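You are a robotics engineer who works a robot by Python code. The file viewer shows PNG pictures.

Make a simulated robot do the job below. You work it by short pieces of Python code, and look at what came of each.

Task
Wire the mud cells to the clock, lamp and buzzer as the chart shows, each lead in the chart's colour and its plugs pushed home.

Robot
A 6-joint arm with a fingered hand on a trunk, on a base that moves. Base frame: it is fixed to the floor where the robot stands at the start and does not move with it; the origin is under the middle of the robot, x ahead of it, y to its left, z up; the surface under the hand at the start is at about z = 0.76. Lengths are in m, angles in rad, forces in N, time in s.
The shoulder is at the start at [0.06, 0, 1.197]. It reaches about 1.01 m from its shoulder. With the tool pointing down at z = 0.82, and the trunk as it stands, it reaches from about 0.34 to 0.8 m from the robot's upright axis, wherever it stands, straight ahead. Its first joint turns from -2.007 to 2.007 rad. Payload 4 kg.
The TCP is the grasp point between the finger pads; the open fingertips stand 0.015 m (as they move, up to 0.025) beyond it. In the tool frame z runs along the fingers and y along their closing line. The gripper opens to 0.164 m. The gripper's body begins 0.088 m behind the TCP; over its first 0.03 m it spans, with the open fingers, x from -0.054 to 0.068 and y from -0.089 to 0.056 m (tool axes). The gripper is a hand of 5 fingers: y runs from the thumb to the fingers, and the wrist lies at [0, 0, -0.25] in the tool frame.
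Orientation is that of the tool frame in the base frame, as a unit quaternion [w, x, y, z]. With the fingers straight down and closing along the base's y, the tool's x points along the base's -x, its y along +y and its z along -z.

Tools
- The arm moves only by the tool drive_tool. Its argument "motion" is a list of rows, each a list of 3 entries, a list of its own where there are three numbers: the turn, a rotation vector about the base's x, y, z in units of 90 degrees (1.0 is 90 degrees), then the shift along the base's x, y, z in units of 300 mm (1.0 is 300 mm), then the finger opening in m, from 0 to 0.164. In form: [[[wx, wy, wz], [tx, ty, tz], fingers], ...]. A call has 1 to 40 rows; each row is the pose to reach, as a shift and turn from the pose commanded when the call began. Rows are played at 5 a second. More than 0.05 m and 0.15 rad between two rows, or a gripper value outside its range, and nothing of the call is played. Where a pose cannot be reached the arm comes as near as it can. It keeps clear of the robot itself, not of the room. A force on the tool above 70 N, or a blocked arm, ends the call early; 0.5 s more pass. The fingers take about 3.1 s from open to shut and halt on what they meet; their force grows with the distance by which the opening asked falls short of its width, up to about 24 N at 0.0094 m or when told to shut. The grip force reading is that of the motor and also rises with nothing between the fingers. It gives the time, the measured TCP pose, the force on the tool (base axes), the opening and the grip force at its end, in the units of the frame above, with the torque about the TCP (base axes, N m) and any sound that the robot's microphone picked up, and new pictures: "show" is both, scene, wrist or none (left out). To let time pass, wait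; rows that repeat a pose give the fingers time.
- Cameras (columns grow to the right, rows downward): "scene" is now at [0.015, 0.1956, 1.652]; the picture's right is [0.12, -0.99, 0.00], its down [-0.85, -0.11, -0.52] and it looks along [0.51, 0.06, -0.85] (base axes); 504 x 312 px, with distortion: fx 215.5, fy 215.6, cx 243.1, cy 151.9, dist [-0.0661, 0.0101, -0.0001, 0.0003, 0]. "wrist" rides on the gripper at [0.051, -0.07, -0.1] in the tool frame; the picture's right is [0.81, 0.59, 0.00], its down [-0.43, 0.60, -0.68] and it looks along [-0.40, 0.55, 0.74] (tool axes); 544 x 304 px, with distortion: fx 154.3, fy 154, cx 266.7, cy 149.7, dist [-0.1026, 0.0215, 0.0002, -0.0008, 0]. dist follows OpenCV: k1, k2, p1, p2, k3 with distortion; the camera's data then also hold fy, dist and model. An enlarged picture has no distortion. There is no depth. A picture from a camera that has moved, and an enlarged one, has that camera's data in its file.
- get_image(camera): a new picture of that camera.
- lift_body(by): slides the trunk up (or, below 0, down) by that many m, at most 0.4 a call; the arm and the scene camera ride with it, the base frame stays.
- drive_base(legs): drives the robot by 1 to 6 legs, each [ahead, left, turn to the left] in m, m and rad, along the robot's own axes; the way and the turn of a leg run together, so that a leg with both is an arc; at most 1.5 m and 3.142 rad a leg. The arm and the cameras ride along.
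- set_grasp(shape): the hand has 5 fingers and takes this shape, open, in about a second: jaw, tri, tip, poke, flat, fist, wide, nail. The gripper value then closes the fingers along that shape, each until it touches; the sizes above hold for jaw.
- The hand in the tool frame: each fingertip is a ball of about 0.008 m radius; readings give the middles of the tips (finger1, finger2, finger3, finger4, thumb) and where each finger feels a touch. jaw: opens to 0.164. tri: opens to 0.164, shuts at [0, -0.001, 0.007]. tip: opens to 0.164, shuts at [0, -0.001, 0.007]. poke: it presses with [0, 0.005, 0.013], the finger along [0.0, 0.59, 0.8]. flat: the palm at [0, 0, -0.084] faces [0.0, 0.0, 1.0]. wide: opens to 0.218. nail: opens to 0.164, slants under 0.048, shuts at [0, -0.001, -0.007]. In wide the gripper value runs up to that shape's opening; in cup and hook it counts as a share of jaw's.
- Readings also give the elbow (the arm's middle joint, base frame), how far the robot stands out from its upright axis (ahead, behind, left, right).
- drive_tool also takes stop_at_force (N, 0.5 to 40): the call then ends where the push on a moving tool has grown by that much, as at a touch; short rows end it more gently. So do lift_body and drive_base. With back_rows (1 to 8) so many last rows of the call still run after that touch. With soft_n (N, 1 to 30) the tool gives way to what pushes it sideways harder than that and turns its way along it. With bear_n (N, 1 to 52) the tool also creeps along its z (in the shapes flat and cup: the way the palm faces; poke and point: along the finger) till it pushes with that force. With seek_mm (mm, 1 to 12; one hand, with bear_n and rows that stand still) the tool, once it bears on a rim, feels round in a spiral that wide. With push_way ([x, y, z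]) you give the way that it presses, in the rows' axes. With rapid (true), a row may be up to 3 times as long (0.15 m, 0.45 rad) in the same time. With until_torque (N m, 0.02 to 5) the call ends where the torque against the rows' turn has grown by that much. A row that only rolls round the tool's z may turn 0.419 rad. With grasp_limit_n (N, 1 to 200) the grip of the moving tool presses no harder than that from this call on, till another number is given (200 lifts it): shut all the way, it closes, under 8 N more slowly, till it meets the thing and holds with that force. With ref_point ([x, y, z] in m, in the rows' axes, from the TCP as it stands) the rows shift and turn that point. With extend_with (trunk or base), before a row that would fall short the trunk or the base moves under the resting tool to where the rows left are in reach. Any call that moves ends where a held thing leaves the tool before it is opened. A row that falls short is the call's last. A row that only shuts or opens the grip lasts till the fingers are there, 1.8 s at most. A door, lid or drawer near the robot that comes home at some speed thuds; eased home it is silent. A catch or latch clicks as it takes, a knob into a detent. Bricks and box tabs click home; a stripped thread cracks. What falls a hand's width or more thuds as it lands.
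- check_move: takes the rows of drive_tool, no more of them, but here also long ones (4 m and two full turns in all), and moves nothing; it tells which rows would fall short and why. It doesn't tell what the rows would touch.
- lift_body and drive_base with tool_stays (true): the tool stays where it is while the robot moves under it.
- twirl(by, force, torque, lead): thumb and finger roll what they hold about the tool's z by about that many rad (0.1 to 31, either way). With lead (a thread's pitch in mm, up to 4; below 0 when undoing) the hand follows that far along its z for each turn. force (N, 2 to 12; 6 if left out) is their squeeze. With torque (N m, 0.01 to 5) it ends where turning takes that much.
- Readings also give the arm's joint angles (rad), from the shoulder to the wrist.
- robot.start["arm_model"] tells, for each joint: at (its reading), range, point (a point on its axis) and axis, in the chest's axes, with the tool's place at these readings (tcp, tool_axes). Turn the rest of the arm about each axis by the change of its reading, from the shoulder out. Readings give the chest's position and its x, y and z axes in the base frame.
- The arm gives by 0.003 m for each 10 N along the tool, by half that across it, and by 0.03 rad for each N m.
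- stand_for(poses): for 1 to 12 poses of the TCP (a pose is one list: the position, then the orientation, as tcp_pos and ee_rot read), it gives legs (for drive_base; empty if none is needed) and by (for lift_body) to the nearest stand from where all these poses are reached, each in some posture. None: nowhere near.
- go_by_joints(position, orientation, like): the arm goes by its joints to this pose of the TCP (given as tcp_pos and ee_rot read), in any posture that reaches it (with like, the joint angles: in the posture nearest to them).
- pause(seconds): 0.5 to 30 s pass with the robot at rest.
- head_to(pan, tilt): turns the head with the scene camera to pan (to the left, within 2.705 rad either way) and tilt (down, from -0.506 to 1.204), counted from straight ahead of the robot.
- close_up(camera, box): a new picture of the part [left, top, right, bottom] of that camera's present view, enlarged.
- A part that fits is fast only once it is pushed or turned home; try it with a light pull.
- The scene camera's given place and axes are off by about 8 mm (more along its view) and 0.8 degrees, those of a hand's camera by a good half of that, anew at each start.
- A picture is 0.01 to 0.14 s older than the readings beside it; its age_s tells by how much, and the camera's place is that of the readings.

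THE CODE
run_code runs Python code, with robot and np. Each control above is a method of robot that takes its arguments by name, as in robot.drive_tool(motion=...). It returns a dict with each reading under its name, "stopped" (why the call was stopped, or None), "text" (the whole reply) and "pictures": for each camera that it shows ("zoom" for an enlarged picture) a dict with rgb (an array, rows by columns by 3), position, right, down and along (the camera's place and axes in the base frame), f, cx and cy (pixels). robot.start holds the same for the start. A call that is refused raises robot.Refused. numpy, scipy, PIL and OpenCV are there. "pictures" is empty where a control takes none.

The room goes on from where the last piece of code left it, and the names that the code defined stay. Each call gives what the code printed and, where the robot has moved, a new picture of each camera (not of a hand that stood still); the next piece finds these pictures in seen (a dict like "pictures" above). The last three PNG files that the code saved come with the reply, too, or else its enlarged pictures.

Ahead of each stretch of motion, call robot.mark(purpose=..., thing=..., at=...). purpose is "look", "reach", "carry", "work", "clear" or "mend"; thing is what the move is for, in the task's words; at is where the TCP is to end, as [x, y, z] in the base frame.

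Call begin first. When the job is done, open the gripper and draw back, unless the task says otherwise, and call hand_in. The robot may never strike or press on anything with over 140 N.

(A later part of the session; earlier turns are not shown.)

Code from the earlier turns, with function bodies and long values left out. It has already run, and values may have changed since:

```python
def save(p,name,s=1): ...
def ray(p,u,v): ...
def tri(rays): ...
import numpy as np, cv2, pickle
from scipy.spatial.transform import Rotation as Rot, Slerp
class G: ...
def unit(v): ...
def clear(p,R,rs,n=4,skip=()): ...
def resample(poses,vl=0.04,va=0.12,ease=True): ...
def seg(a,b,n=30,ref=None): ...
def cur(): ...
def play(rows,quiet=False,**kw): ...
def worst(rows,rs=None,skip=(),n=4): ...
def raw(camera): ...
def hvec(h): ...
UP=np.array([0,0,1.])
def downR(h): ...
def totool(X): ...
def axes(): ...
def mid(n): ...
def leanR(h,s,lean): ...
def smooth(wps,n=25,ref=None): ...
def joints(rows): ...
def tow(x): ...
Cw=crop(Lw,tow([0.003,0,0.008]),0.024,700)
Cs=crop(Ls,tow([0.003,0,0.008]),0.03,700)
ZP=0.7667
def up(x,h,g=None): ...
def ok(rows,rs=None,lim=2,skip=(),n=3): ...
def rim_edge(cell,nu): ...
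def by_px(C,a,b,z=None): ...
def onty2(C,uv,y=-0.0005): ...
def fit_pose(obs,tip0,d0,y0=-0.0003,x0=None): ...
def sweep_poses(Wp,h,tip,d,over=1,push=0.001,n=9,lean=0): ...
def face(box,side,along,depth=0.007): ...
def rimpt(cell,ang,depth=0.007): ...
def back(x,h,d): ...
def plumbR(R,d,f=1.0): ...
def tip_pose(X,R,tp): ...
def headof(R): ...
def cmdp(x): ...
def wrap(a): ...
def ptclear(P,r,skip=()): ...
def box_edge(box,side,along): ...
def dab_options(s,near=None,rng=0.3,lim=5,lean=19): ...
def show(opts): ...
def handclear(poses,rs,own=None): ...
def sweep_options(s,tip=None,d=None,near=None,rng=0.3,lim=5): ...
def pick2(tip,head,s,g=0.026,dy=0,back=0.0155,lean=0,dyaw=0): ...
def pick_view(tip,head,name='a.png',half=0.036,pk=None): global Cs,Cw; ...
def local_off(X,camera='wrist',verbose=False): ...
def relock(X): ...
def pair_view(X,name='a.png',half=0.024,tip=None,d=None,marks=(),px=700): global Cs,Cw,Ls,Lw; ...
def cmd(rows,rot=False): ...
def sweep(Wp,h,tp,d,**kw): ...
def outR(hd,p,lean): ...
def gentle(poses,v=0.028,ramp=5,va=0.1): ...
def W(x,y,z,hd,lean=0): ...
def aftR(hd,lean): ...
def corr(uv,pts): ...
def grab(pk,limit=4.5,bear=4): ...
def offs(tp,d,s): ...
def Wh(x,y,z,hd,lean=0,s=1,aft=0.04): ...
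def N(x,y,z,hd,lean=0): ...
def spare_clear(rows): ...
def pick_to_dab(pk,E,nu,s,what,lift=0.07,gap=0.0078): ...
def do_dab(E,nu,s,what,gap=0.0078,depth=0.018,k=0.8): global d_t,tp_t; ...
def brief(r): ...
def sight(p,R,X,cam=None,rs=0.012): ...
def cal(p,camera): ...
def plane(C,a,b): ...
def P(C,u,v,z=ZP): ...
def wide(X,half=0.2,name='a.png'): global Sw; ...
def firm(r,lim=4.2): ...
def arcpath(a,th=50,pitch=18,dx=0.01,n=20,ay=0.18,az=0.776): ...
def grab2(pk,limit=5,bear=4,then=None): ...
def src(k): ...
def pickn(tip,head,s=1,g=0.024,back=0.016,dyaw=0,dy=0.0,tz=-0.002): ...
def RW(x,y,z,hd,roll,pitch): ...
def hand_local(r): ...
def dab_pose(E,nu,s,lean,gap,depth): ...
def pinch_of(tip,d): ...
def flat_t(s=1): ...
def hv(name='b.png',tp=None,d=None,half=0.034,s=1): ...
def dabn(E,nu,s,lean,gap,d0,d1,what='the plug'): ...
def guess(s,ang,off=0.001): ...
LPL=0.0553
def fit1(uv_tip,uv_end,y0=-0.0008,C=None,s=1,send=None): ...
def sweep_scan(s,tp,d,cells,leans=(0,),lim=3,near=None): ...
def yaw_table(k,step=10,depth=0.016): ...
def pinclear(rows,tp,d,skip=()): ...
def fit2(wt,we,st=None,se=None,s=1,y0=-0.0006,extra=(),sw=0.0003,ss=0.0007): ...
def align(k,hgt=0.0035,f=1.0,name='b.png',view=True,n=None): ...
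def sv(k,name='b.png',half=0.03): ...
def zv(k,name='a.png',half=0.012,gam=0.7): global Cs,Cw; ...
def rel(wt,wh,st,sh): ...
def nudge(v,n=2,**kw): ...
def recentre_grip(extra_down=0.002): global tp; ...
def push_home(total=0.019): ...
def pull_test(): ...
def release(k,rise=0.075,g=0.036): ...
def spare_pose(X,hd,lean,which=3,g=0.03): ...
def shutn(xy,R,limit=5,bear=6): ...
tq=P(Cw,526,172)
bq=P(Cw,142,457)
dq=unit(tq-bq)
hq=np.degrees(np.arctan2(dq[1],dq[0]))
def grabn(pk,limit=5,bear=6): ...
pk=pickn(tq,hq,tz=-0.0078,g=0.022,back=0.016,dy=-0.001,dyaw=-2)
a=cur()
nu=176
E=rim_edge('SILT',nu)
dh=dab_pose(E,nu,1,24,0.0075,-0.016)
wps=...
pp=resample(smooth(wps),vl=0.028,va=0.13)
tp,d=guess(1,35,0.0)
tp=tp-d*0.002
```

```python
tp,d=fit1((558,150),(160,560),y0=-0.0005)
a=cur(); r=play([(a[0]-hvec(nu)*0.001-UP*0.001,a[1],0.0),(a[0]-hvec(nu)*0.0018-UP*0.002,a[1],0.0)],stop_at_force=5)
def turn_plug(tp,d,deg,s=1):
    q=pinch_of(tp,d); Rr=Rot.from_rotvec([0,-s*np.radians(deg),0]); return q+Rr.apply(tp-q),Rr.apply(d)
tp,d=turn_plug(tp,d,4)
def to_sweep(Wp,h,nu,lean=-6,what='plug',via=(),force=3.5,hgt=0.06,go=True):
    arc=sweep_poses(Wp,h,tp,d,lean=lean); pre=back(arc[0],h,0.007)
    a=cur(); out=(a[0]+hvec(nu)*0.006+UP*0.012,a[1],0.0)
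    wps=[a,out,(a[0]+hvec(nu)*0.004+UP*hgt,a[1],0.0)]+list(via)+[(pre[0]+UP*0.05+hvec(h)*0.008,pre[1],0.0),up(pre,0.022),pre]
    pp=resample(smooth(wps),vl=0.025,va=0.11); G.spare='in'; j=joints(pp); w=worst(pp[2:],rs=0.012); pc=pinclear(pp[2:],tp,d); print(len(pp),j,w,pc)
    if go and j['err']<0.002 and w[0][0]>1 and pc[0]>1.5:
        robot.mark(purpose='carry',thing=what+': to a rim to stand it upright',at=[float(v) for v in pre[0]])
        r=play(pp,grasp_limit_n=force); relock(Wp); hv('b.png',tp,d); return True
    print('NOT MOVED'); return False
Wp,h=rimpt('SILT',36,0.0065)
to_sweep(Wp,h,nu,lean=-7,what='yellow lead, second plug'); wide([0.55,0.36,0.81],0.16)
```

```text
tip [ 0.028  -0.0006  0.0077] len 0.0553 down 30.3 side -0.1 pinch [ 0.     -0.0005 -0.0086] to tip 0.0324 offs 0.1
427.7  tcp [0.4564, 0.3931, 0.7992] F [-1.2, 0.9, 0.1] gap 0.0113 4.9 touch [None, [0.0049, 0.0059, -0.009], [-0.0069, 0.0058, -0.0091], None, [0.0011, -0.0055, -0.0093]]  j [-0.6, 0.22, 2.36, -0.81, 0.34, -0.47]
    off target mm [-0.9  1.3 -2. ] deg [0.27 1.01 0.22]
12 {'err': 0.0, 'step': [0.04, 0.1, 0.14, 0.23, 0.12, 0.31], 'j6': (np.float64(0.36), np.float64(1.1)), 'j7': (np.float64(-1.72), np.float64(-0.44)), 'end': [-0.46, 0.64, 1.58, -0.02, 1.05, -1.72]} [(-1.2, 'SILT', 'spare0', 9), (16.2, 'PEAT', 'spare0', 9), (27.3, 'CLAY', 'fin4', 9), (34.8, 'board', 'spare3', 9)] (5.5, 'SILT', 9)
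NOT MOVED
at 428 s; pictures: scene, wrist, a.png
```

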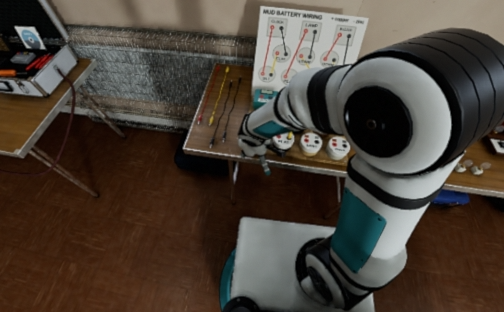

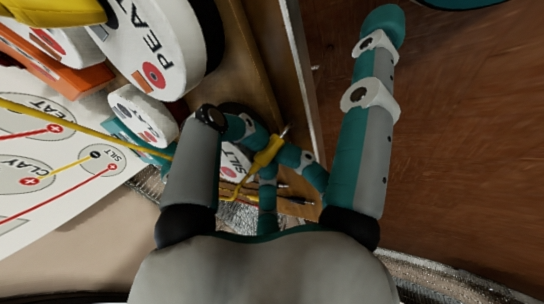

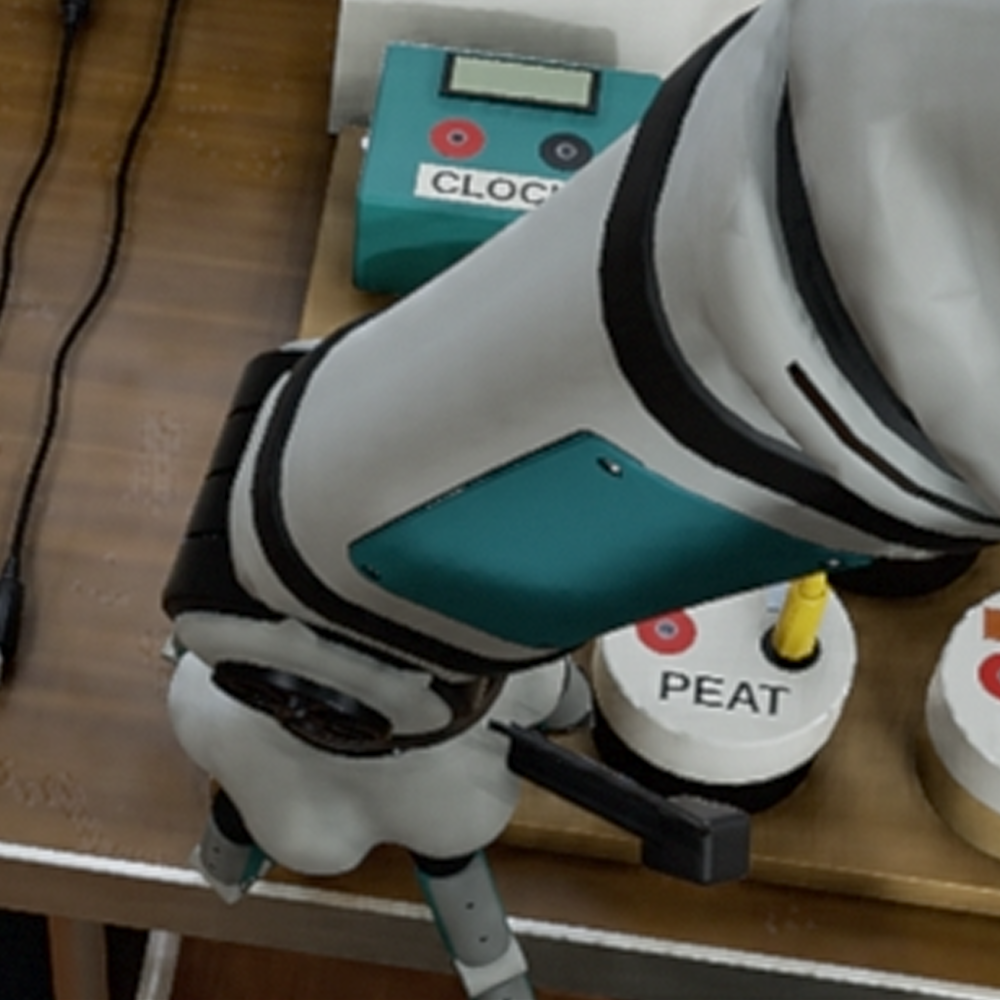

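```python
to_sweep(Wp,h,nu,lean=-10,what='yellow lead, second plug'); wide([0.55,0.36,0.81],0.16)
```

```text
12 {'err': 0.0, 'step': [0.04, 0.1, 0.15, 0.22, 0.13, 0.31], 'j6': (np.float64(0.36), np.float64(1.17)), 'j7': (np.float64(-1.72), np.float64(-0.44)), 'end': [-0.46, 0.67, 1.52, -0.03, 1.12, -1.72]} [(2.3, 'SILT', 'spare0', 9), (19.0, 'PEAT', 'spare0', 9), (26.8, 'CLAY', 'fin4', 9), (30.3, 'board', 'spare3', 9)] (5.5, 'SILT', 9)
430.5  tcp [0.5601, 0.4342, 0.816] F [0.7, -0.1, -0.4] gap 0.011 3.7 touch [None, [0.0052, 0.0071, -0.0069], [-0.0032, 0.0052, -0.0109], None, [0.0009, -0.0061, -0.009]]  j [-0.46, 0.68, 1.52, -0.03, 1.14, -1.72]
    off target mm [-0.5  0.5 -2.6] deg [-0.24  1.15  0.06]
ow [0.4 0.5 0. ] os [-0.9  0.8  0. ]
at 431 s; pictures: scene, wrist, b.png, a.png
```

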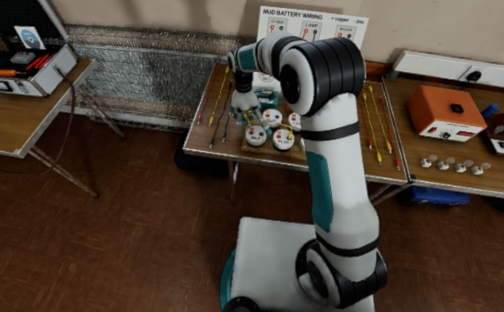

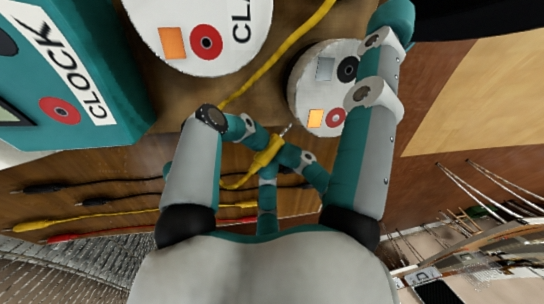

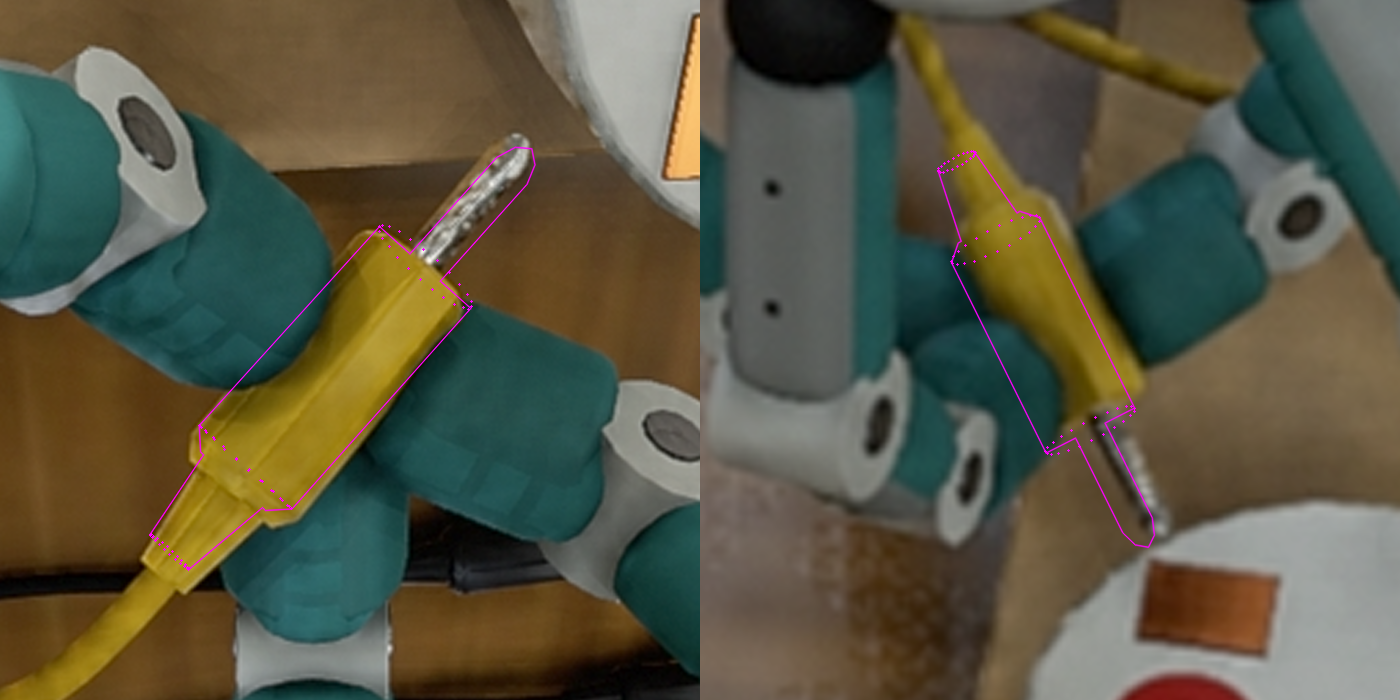

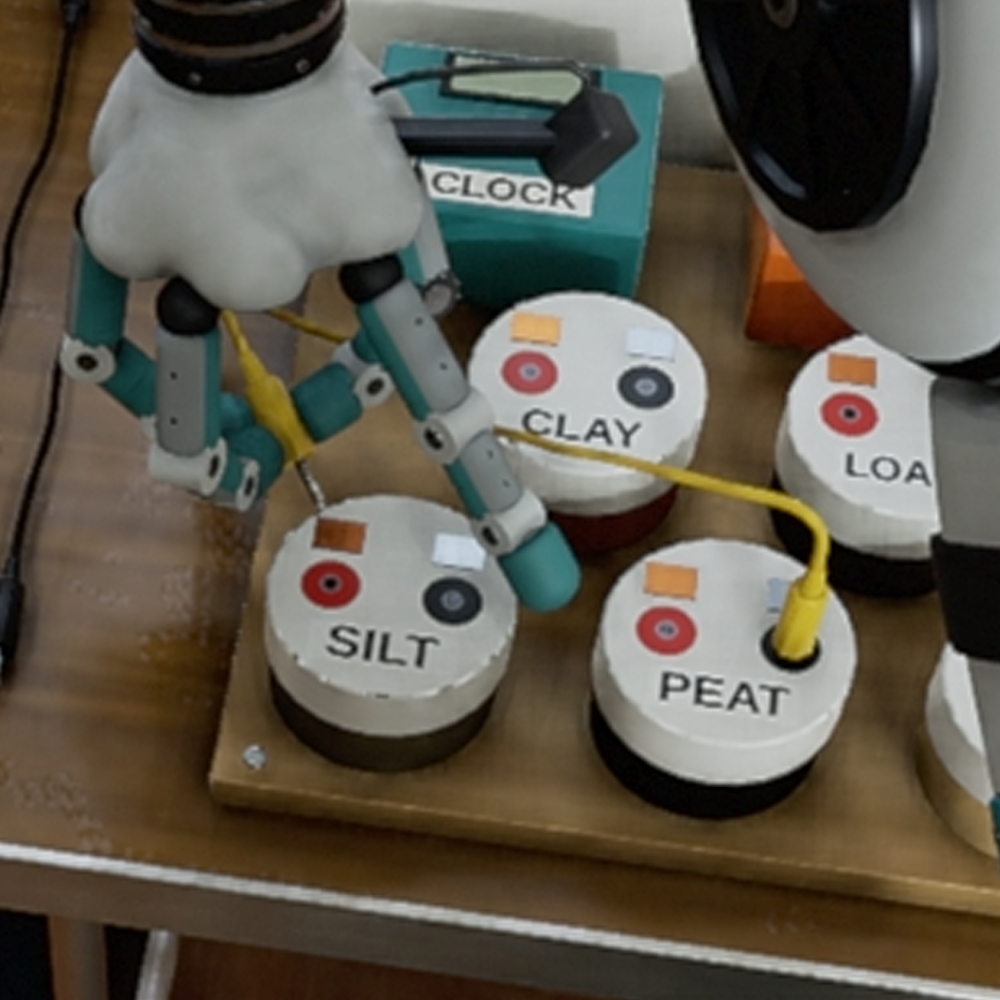

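```python
tp,d=fit2((521,136),(163,575),(1161,535),(962,135))
def sweep_go(Wp,h,lean,over=-3,s=1):
    global tp,d
    q=pinch_of(tp,d); rho=np.linalg.norm(tp-q)
    r=sweep(Wp+G.ow,h,tp,d,lean=lean,over=over)
    an=np.radians(90+over-3); d=np.array([s*np.cos(an),0,np.sin(an)]); tp=np.array([-s*(offs(tp,unit(tp-q),s)*0.001+0.001),-0.0008,G.tz])+d*(rho+0.002); hv('b.png',tp,d,half=0.036); return r
r=sweep_go(Wp,h,-10)
```

```text
tip [ 0.0268 -0.0025  0.0096] down 37.3 side -1.4 pinch [ 0.001  -0.0017 -0.01  ] to tip 0.0324 offs -2.5 res 1.0
432.8  tcp [0.5362, 0.4187, 0.8351] F [0.8, 0.6, 0.5] gap 0.0092 3.1 touch None  j [-0.44, 0.47, 1.79, 0.01, 0.9, -1.73]
    off target mm [ 0.1  2.1 -1.9] deg [-0.19  1.02  0.2 ]
None [[0.0065, 0.0091, -0.0079], [-0.0073, 0.0093, -0.0081], [0.0001, -0.0112, -0.0089]]
at 433 s; pictures: scene, wrist, b.png
```

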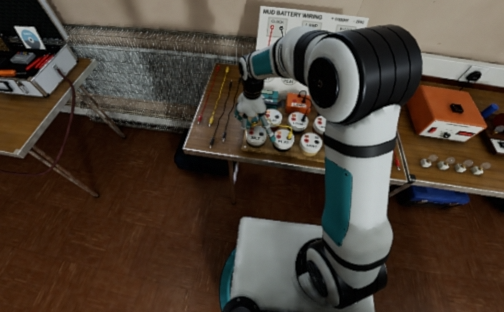

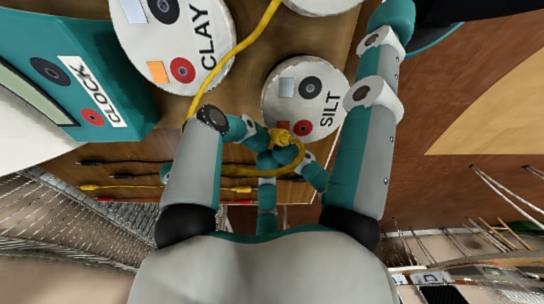

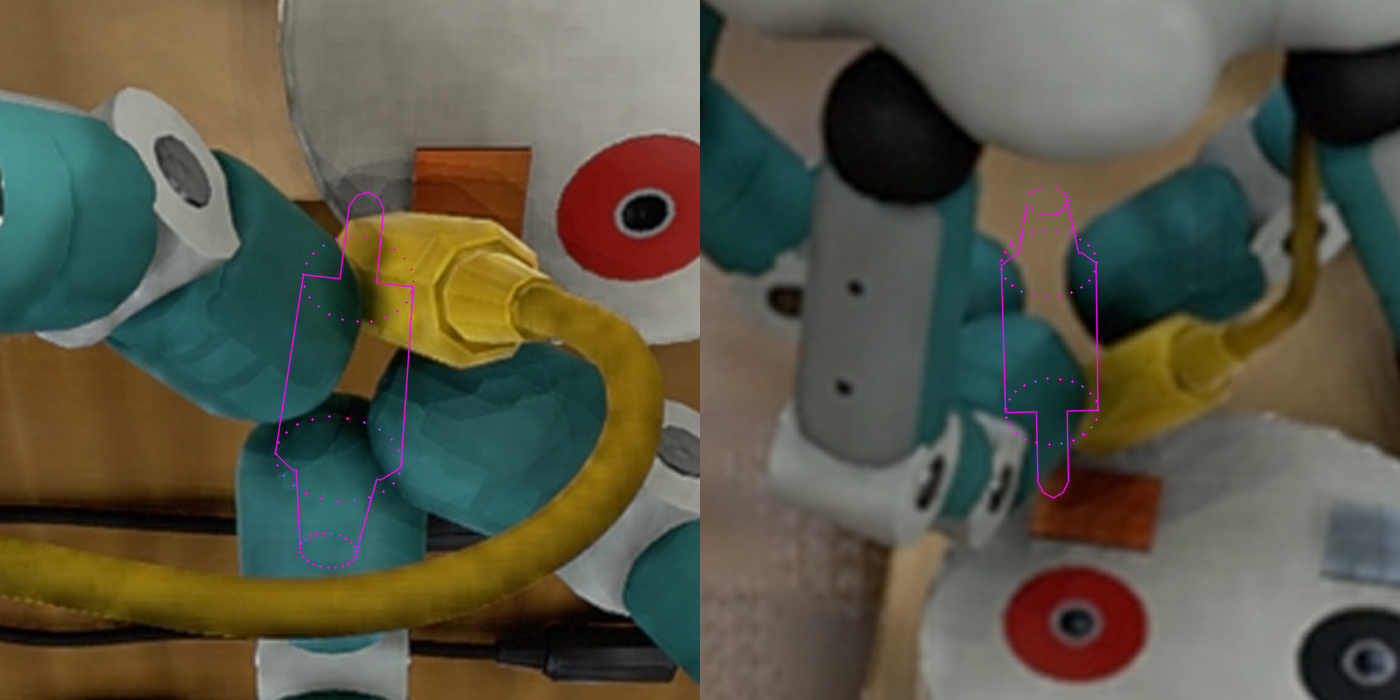

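```python
pair_view(tow([0.005,0,0.0]),'b.png',half=0.05); wide([0.55,0.38,0.81],0.13)
w=raw('wrist'); save(cv2.resize(w['rgb'],None,fx=2.5,fy=2.5,interpolation=cv2.INTER_CUBIC),'c.png')
```

```text
at 433 s; pictures: b.png, a.png, c.png
```

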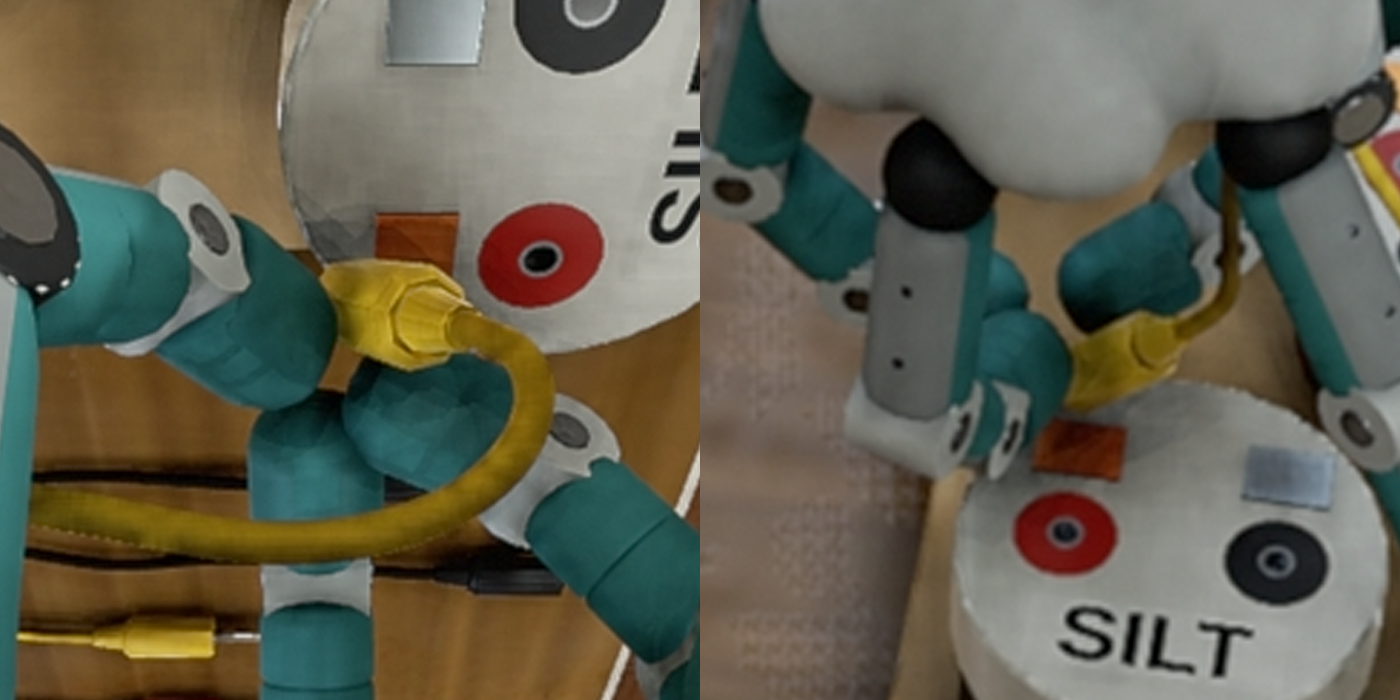

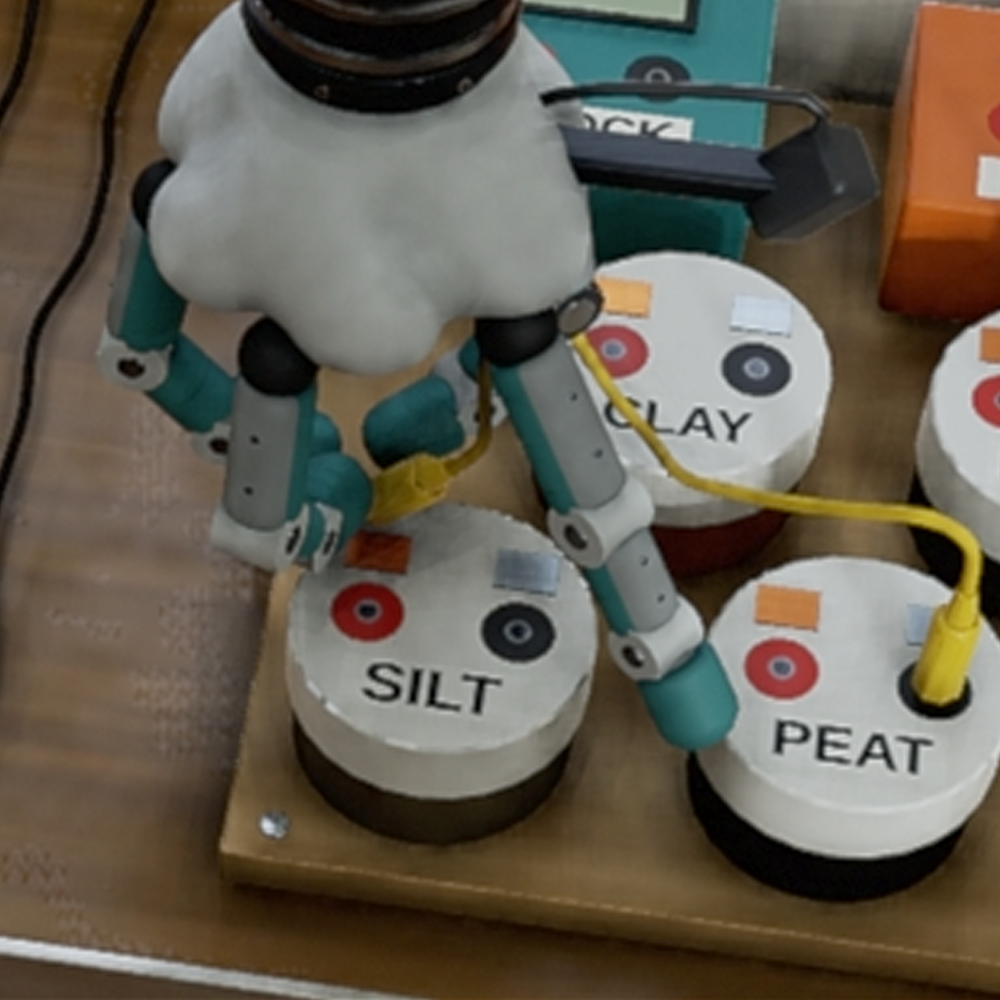

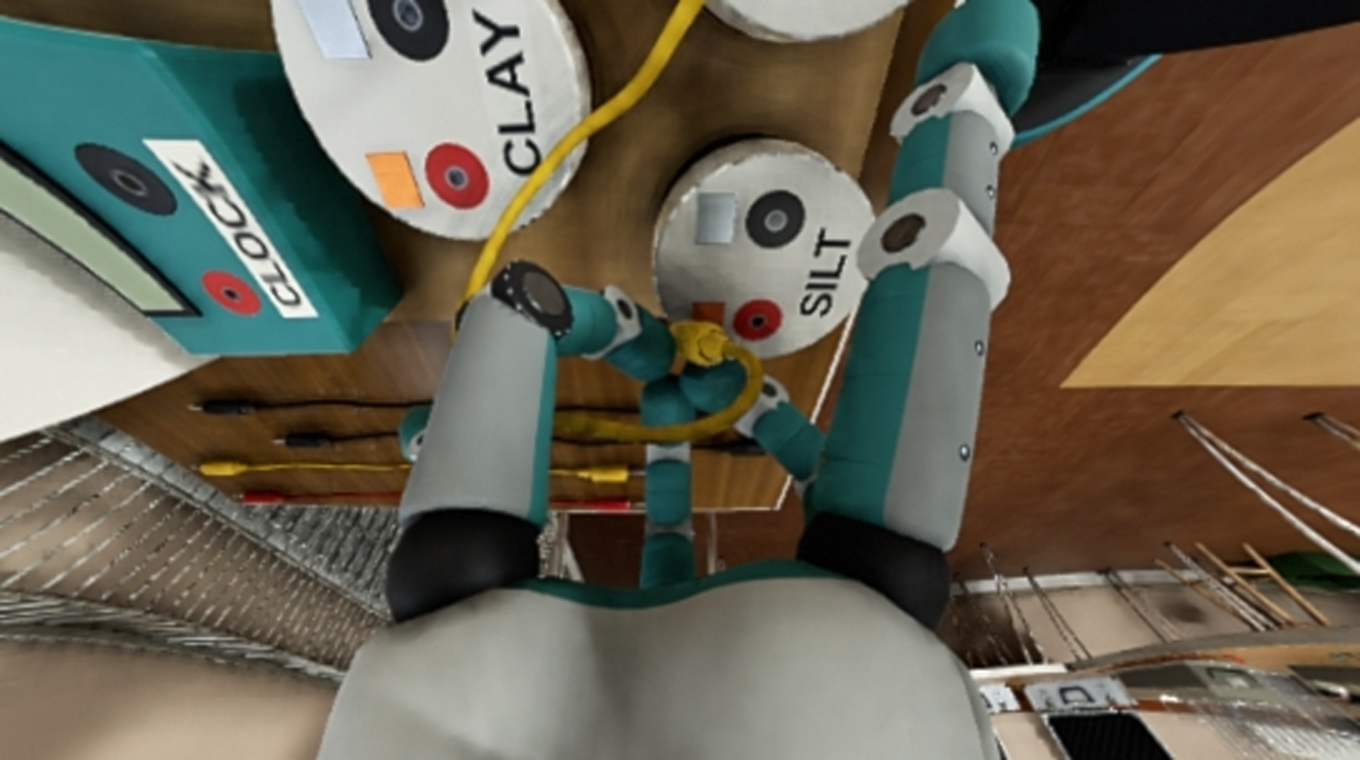

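```python
pair_view(tow([0.012,-0.005,-0.005]),'b.png',half=0.028)
```

```text
at 433 s; pictures: b.png
```

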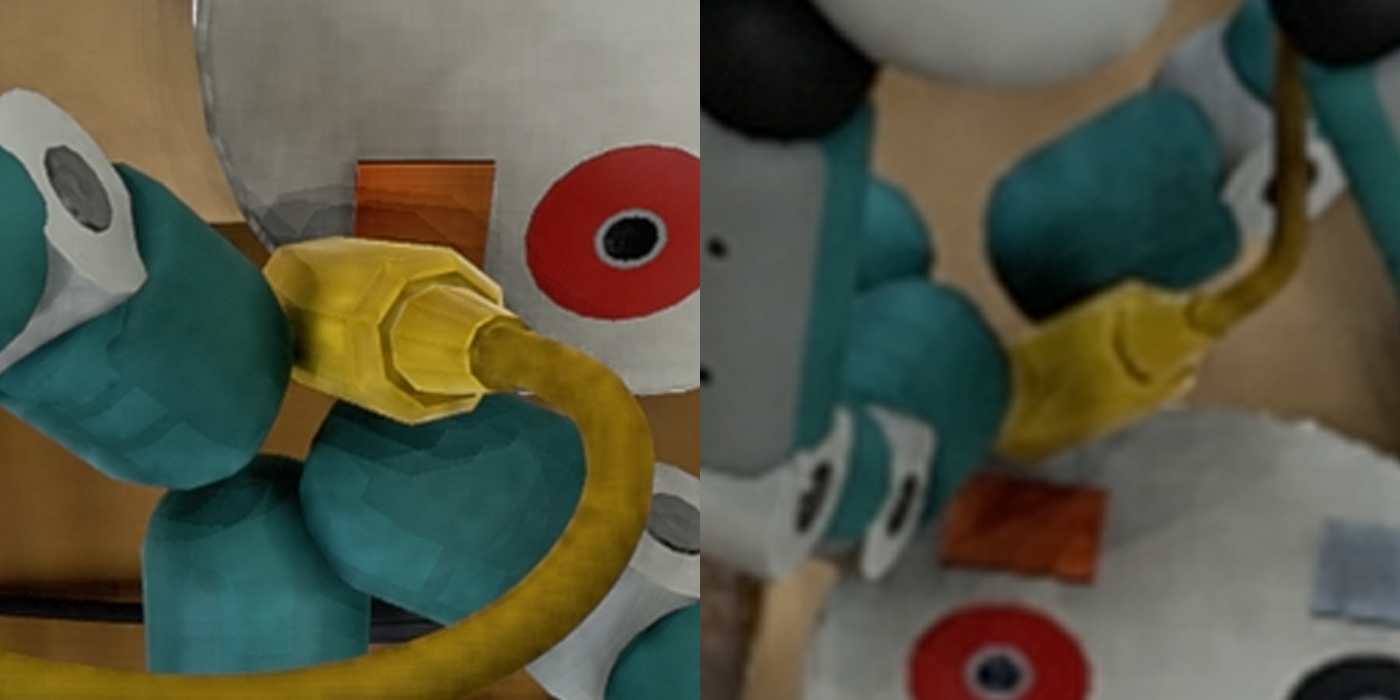

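```python
be,e1=tri([ray(Cw,502,352),ray(Cs,1207-700,315)]); bs,e2=tri([ray(Cw,440,340),ray(Cs,1155-700,340)]); bf,e3=tri([ray(Cw,330,305),ray(Cs,1020-700,405)])
print(totool(be),totool(bs),totool(bf),e1[0],e2[0],e3[0],np.linalg.norm(be-bs),np.linalg.norm(be-bf))
dw=unit(bf-be); print('dir world',dw,'tool',G.R.inv().apply(dw)); tw=be+dw*LPL; print('tip',tw,'to rim',np.linalg.norm((tw-mid('SILT')-G.ow)[:2])-0.0392,'front',bf,np.linalg.norm((bf-mid('SILT')-G.ow)[:2])-0.0392)
```

```text
[ 0.0281 -0.0123 -0.024 ] [ 0.0228 -0.0099 -0.0161] [ 0.0094 -0.0033  0.0052] 0.0005333077630662142 0.0006393370235085917 0.00018799856818261536 0.009869195804687916 0.03578971297232668
dir world [ 0.2747  0.4988 -0.822 ] tool [-0.5223  0.2501  0.8153]
tip [0.5356 0.4203 0.814 ] to rim 0.005558530853863687 front [0.5302 0.4106 0.8301] -0.004705118789641041
at 433 s; pictures: none, as the robot has not moved
```

```python
a=cur(); sh=G.R.apply([0.0172,-0.0066,0]); sh[2]=0; R2=Rot.from_rotvec([0,0,np.radians(10)])*a[1]
robot.mark(purpose='mend',thing='yellow lead, second plug: pinch it again where it leans',at=[float(v) for v in a[0]+sh])
rows=[(a[0],a[1],0.021)]+[(p,R,0.021) for p,R,g in seg((a[0],a[1],0.021),(a[0]+sh,R2,0.021),5)[1:]]
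r=play(rows,grasp_limit_n=9,stop_at_force=3); print(G.tips[[1,2,4]].tolist())
pair_view(tow([0.0,0,-0.005]),'b.png',half=0.036,tip=tw,d=dw)
```

```text
434.7  tcp [0.5254, 0.403, 0.8345] F [-0.2, 0.1, -0.7] gap 0.021 0.0 touch None  j [-0.43, 0.44, 1.85, 0.0, 0.88, -1.92]
    off target mm [-0.3  1.6 -2.5] deg [-0.41  1.32  0.17]
[[0.0111, 0.0141, -0.0069], [-0.0109, 0.0141, -0.0082], [-0.0002, -0.018, -0.0079]]
at 435 s; pictures: scene, wrist, b.png
```

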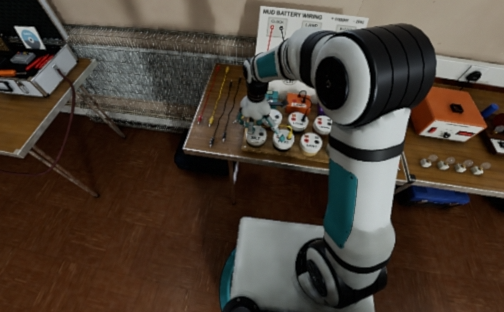

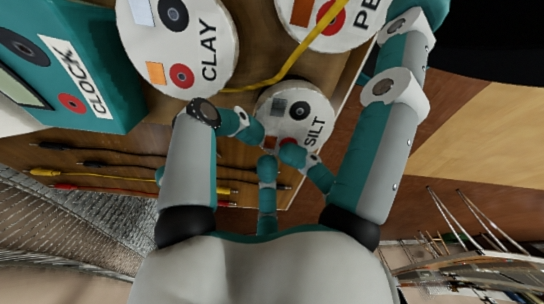

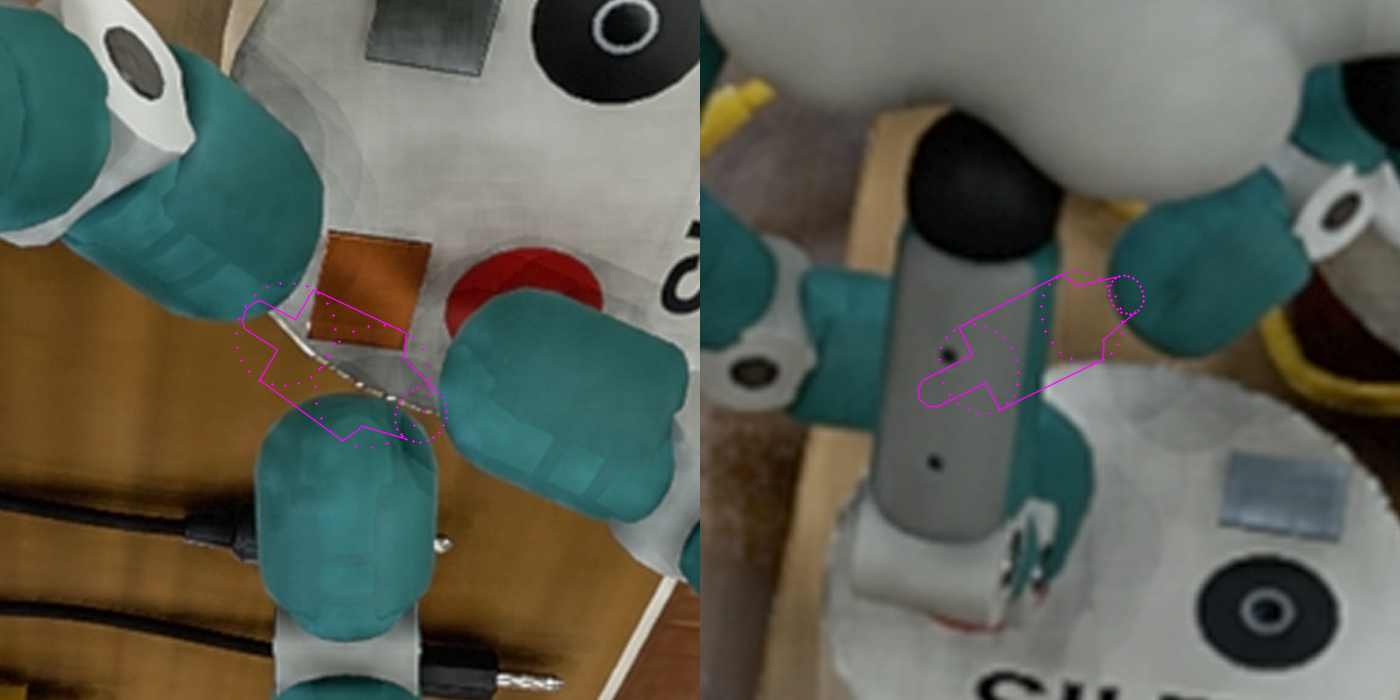

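```python
wide([0.58,0.44,0.78],0.13); pair_view(np.array([0.60,0.47,ZP]),'b.png',half=0.06)
```

```text
at 435 s; pictures: a.png, b.png
```

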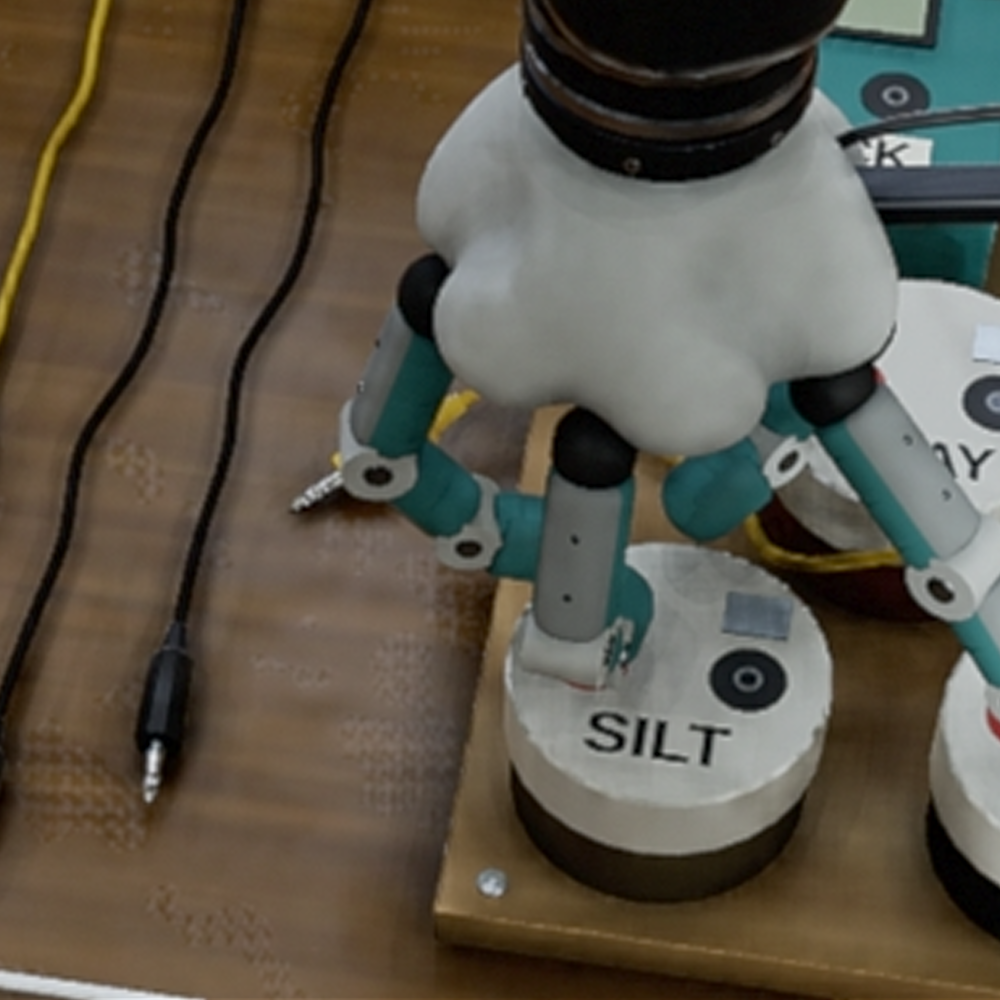

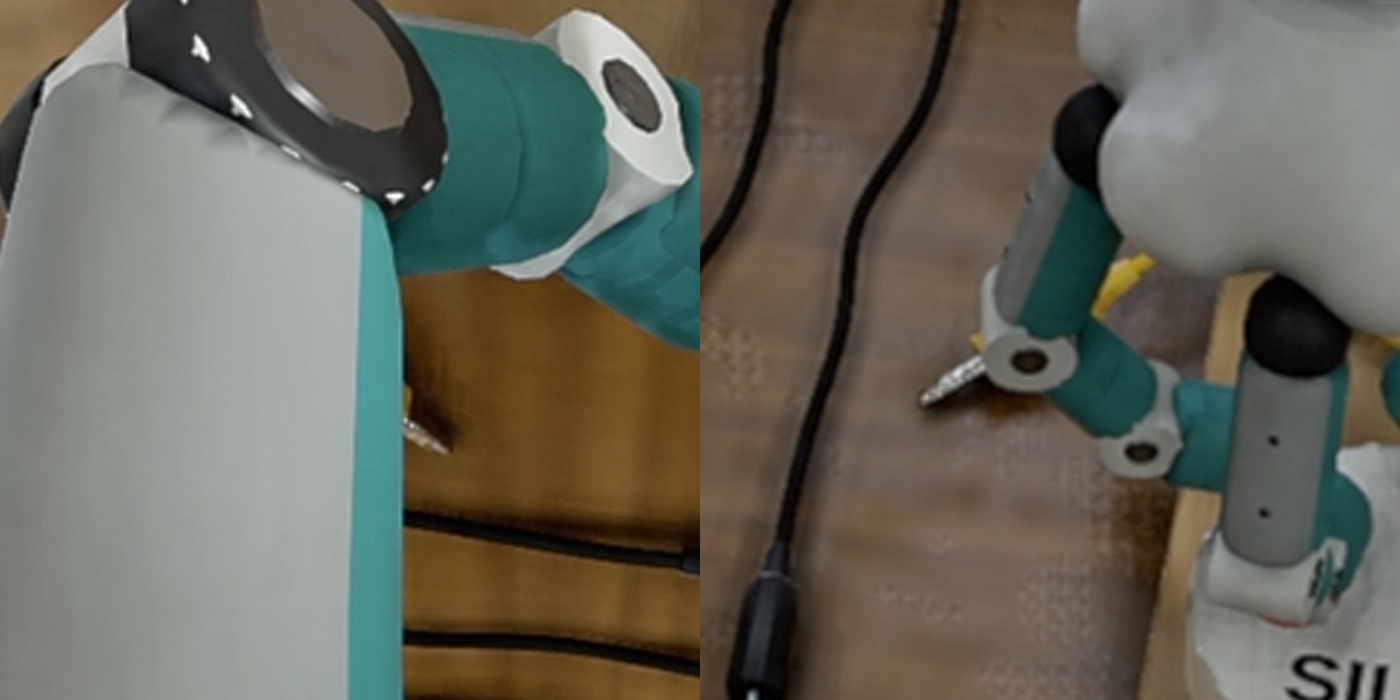

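```python
tq,e1=tri([ray(Cw,449,449),ray(Cs,921-700,403)]); print(tq,e1)
bq=P(Cs,1150-700,260,0.775); print(bq,P(Cs,1150-700,260,ZP)); dq=unit((tq-bq)*[1,1,0]); hq=np.degrees(np.arctan2(dq[1],dq[0])); print(hq)
tq[2]=ZP; pk=pickn(tq,hq,tz=-0.0078,g=0.024); a=cur(); G.spare='out'
wps=[a,up(a,0.04),(np.array([0.57,0.45,0.895]),downR(175),0.024),up(pk,0.115),up(pk,0.085)]
pp=resample(smooth(wps),vl=0.035,va=0.13)
robot.mark(purpose='mend',thing='yellow lead, second plug: take it from the table again',at=[float(v) for v in pk[0]])
if ok(pp[1:]): r=play(pp); relock(tq); pair_view(tq-hvec(hq)*0.035,'b.png',half=0.05); wide([0.58,0.44,0.78],0.13)
```

```text
[0.5854 0.4959 0.7627] [np.float64(0.0001896671478723182), np.float64(0.00018966714787231137)]
[0.6207 0.4511 0.775 ] [0.6279 0.4519 0.7667]
128.19621926492277
15 rows [(28.7, 'CLOCK', 'spare3', 14), (31.4, 'CLAY', 'spare3', 14), (33.8, 'plug PEAT-', 'spare0', 0)] {'err': 0.0, 'step': [0.01, 0.06, 0.04, 0.0, 0.06, 0.14], 'j6': (0.94, 1.08), 'j7': (-1.87, -0.19), 'end': [-0.47, 0.66, 1.45, 0.0, 1.03, -0.19]}
438.4  tcp [0.6057, 0.4709, 0.8435] F [0.2, 0.4, 0.3] gap 0.0238 0.1 touch None  j [-0.46, 0.66, 1.46, 0.03, 1.02, -0.21]
    off target mm [-1.  -0.4 -2.7] deg [ 1.28  0.53 -0.15]
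ow [-0.1 -0.2  0. ] os [-1.   0.8  0. ]
at 438 s; pictures: scene, wrist, b.png, a.png
```

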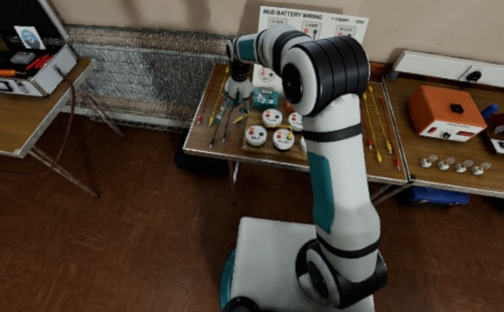

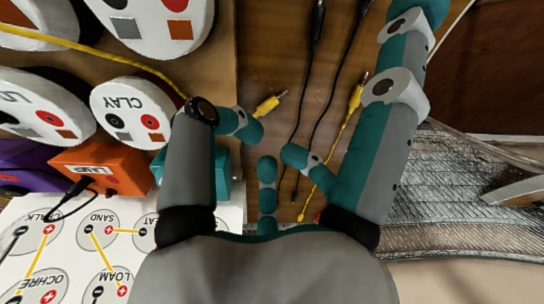

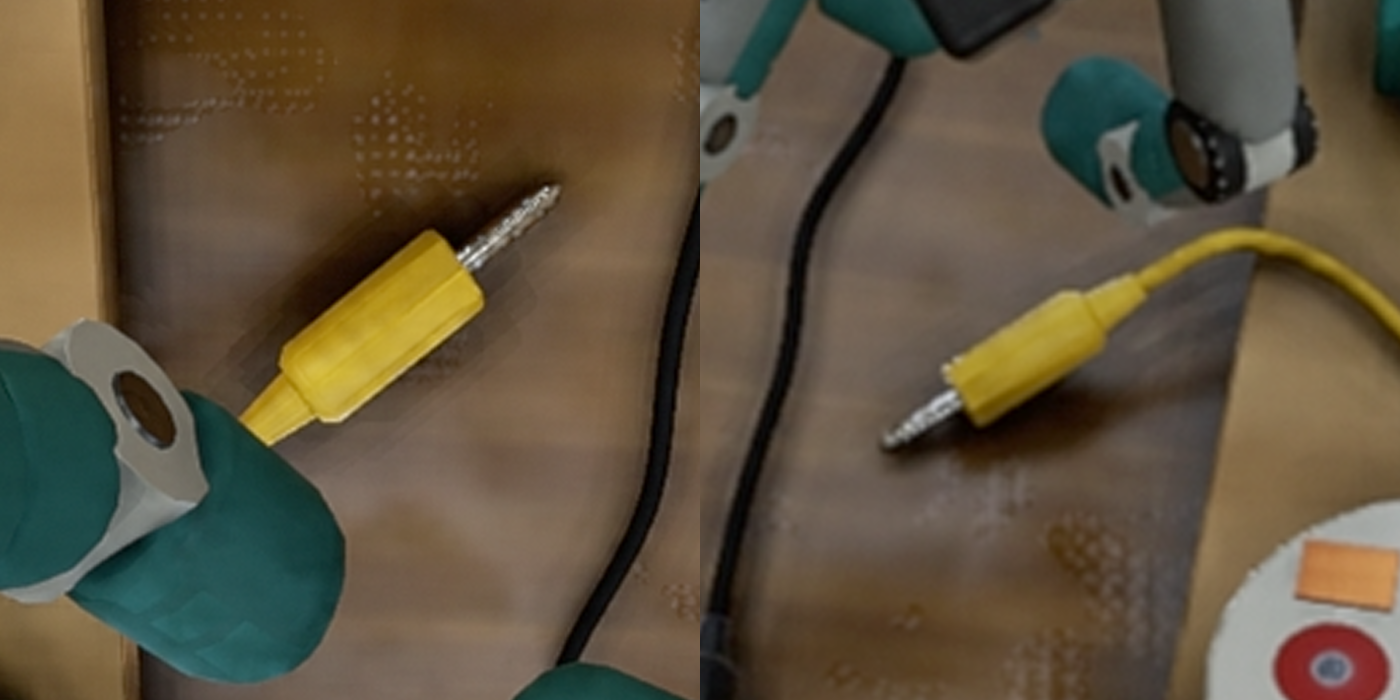

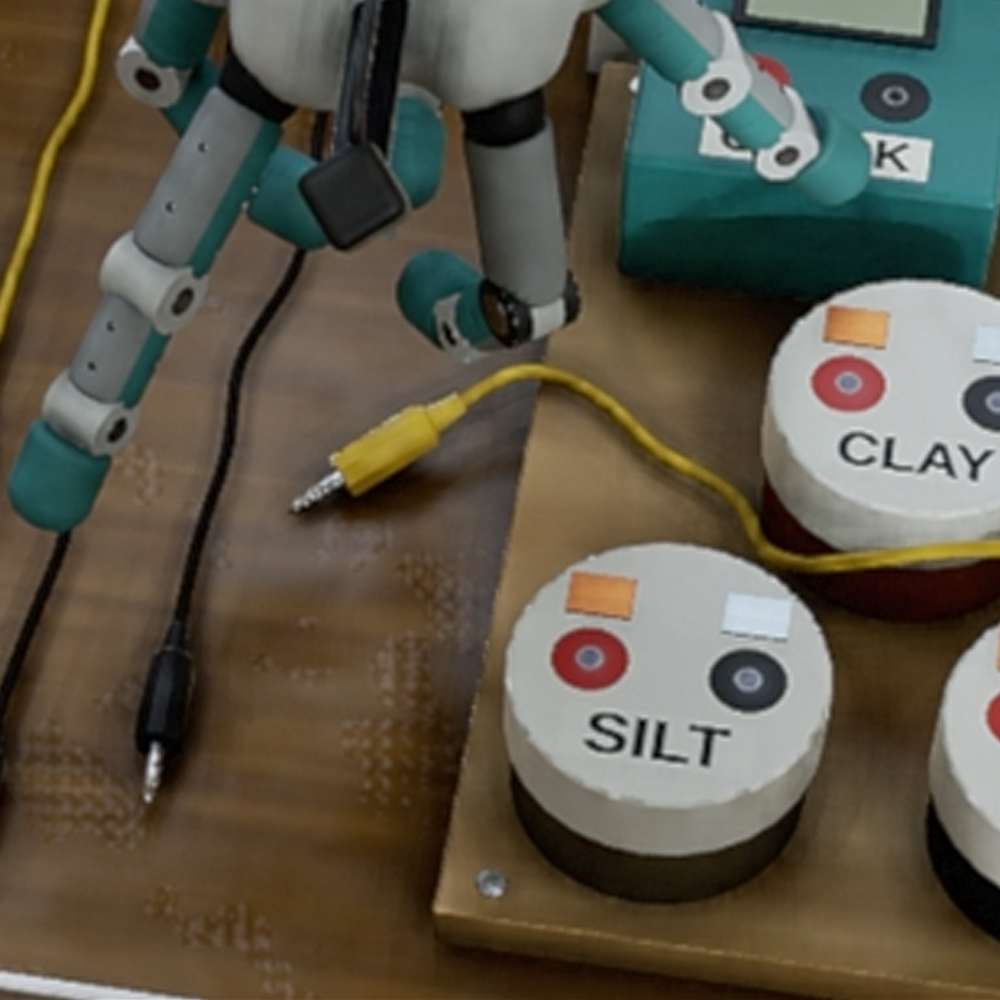

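```python
tq,e1=tri([ray(Cw,559,187),ray(Cs,882-700,445)]); b2,e2=tri([ray(Cw,294,395),ray(Cs,1098-700,310)]); b3,e3=tri([ray(Cw,464,262),ray(Cs,958-700,398)])
d3=unit(tq-b2); hq=np.degrees(np.arctan2(d3[1],d3[0])); print(tq,e1[0],b2,e2[0],b3,e3[0],np.linalg.norm(tq-b2),'head',hq,'pitch',np.degrees(np.arcsin(-d3[2])))
cen=tq-d3*0.032; print('centre',cen)
G.spare='out'
for dy in (0,5,10):
  for ln in (0,4):
    for z in (cen[2],cen[2]+0.001):
        R=leanR(hq+dy,1,ln); p=np.r_[cen[:2],z]-R.apply([0,-0.001,G.tz]); print(dy,ln,round(z,4),clear(p,R,0.019,4))
```

```text
[0.5846 0.4958 0.7631] 0.0003457360020398249 [0.6097 0.4604 0.7755] 0.00025991629128384205 [0.5936 0.4834 0.7671] 0.00032067261184216665 0.04516166545910991 head 125.36225624485118 pitch 16.003000804328902
centre [0.6024 0.4707 0.7719]
0 0 0.7719 [(-8.4, 'board', 'spare3'), (1.5, 'CLAY', 'spare3'), (2.9, 'table', 'tip1'), (12.6, 'CLOCK', 'spare3')]
0 0 0.7729 [(-7.4, 'board', 'spare3'), (1.5, 'CLAY', 'spare3'), (3.9, 'table', 'tip1'), (12.6, 'CLOCK', 'spare3')]
0 4 0.7719 [(-2.6, 'table', 'spare0'), (-0.7, 'board', 'spare3'), (1.5, 'CLAY', 'spare3'), (12.8, 'CLOCK', 'spare3')]
0 4 0.7729 [(-1.6, 'table', 'spare0'), (0.3, 'board', 'spare3'), (1.5, 'CLAY', 'spare3'), (12.8, 'CLOCK', 'spare3')]
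5 0 0.7719 [(-8.4, 'board', 'spare3'), (2.9, 'table', 'tip1'), (3.2, 'CLOCK', 'spare3'), (11.5, 'CLAY', 'spare3')]
5 0 0.7729 [(-7.4, 'board', 'spare3'), (3.2, 'CLOCK', 'spare3'), (3.9, 'table', 'tip1'), (11.5, 'CLAY', 'spare3')]
5 4 0.7719 [(-2.6, 'table', 'spare0'), (-0.7, 'board', 'spare3'), (3.5, 'CLOCK', 'spare3'), (11.5, 'CLAY', 'spare3')]
5 4 0.7729 [(-1.6, 'table', 'spare0'), (0.3, 'board', 'spare3'), (3.5, 'CLOCK', 'spare3'), (11.5, 'CLAY', 'spare3')]
10 0 0.7719 [(-8.4, 'board', 'spare3'), (-5.8, 'CLOCK', 'spare3'), (2.9, 'table', 'tip1'), (21.7, 'CLAY', 'spare3')]
10 0 0.7729 [(-7.4, 'board', 'spare3'), (-5.8, 'CLOCK', 'spare3'), (3.9, 'table', 'tip1'), (21.7, 'CLAY', 'spare3')]
10 4 0.7719 [(-5.5, 'CLOCK', 'spare3'), (-2.6, 'table', 'spare0'), (-0.7, 'board', 'spare3'), (21.5, 'CLAY', 'spare3')]
10 4 0.7729 [(-5.5, 'CLOCK', 'spare3'), (-1.6, 'table', 'spare0'), (0.3, 'board', 'spare3'), (21.5, 'CLAY', 'spare3')]
at 438 s; pictures: none, as the robot has not moved
```

```python
R=leanR(hq+3,1,4); pk=(np.r_[cen[:2],cen[2]+0.0008]-R.apply([0,-0.001,G.tz]),R,0.024)
rows=cmd(resample(seg((G.p,G.R,0.024),up(pk,0.012)),vl=0.025),rot=True); r=play(rows,quiet=True)
rows=cmd([up(pk,0.007),up(pk,0.003),pk],rot=True); r=play(rows,stop_at_force=3)
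print('pinch - plug centre',(tow([0,-0.001,G.tz])-cen)*1000,tow(G.tips)[:,2])
pair_view(cen,'b.png',half=0.034,tip=tq,d=d3)
```

```text
440.8  tcp [0.6054, 0.4705, 0.765] F [-1.0, 0.9, 1.6] gap 0.0238 0.1 touch [None, None, None, None, [-0.0054, -0.045, -0.0084]]  j [-0.5, 0.76, 1.5, -0.1, 0.86, -0.1]
    off target mm [ 0.4  2.  -3. ] deg [0.84 0.08 0.16]
pinch - plug centre [ 1.8759 -0.3445  0.8684] [0.7675 0.7709 0.7735 0.782  0.7739]
at 441 s; pictures: scene, wrist, b.png
```

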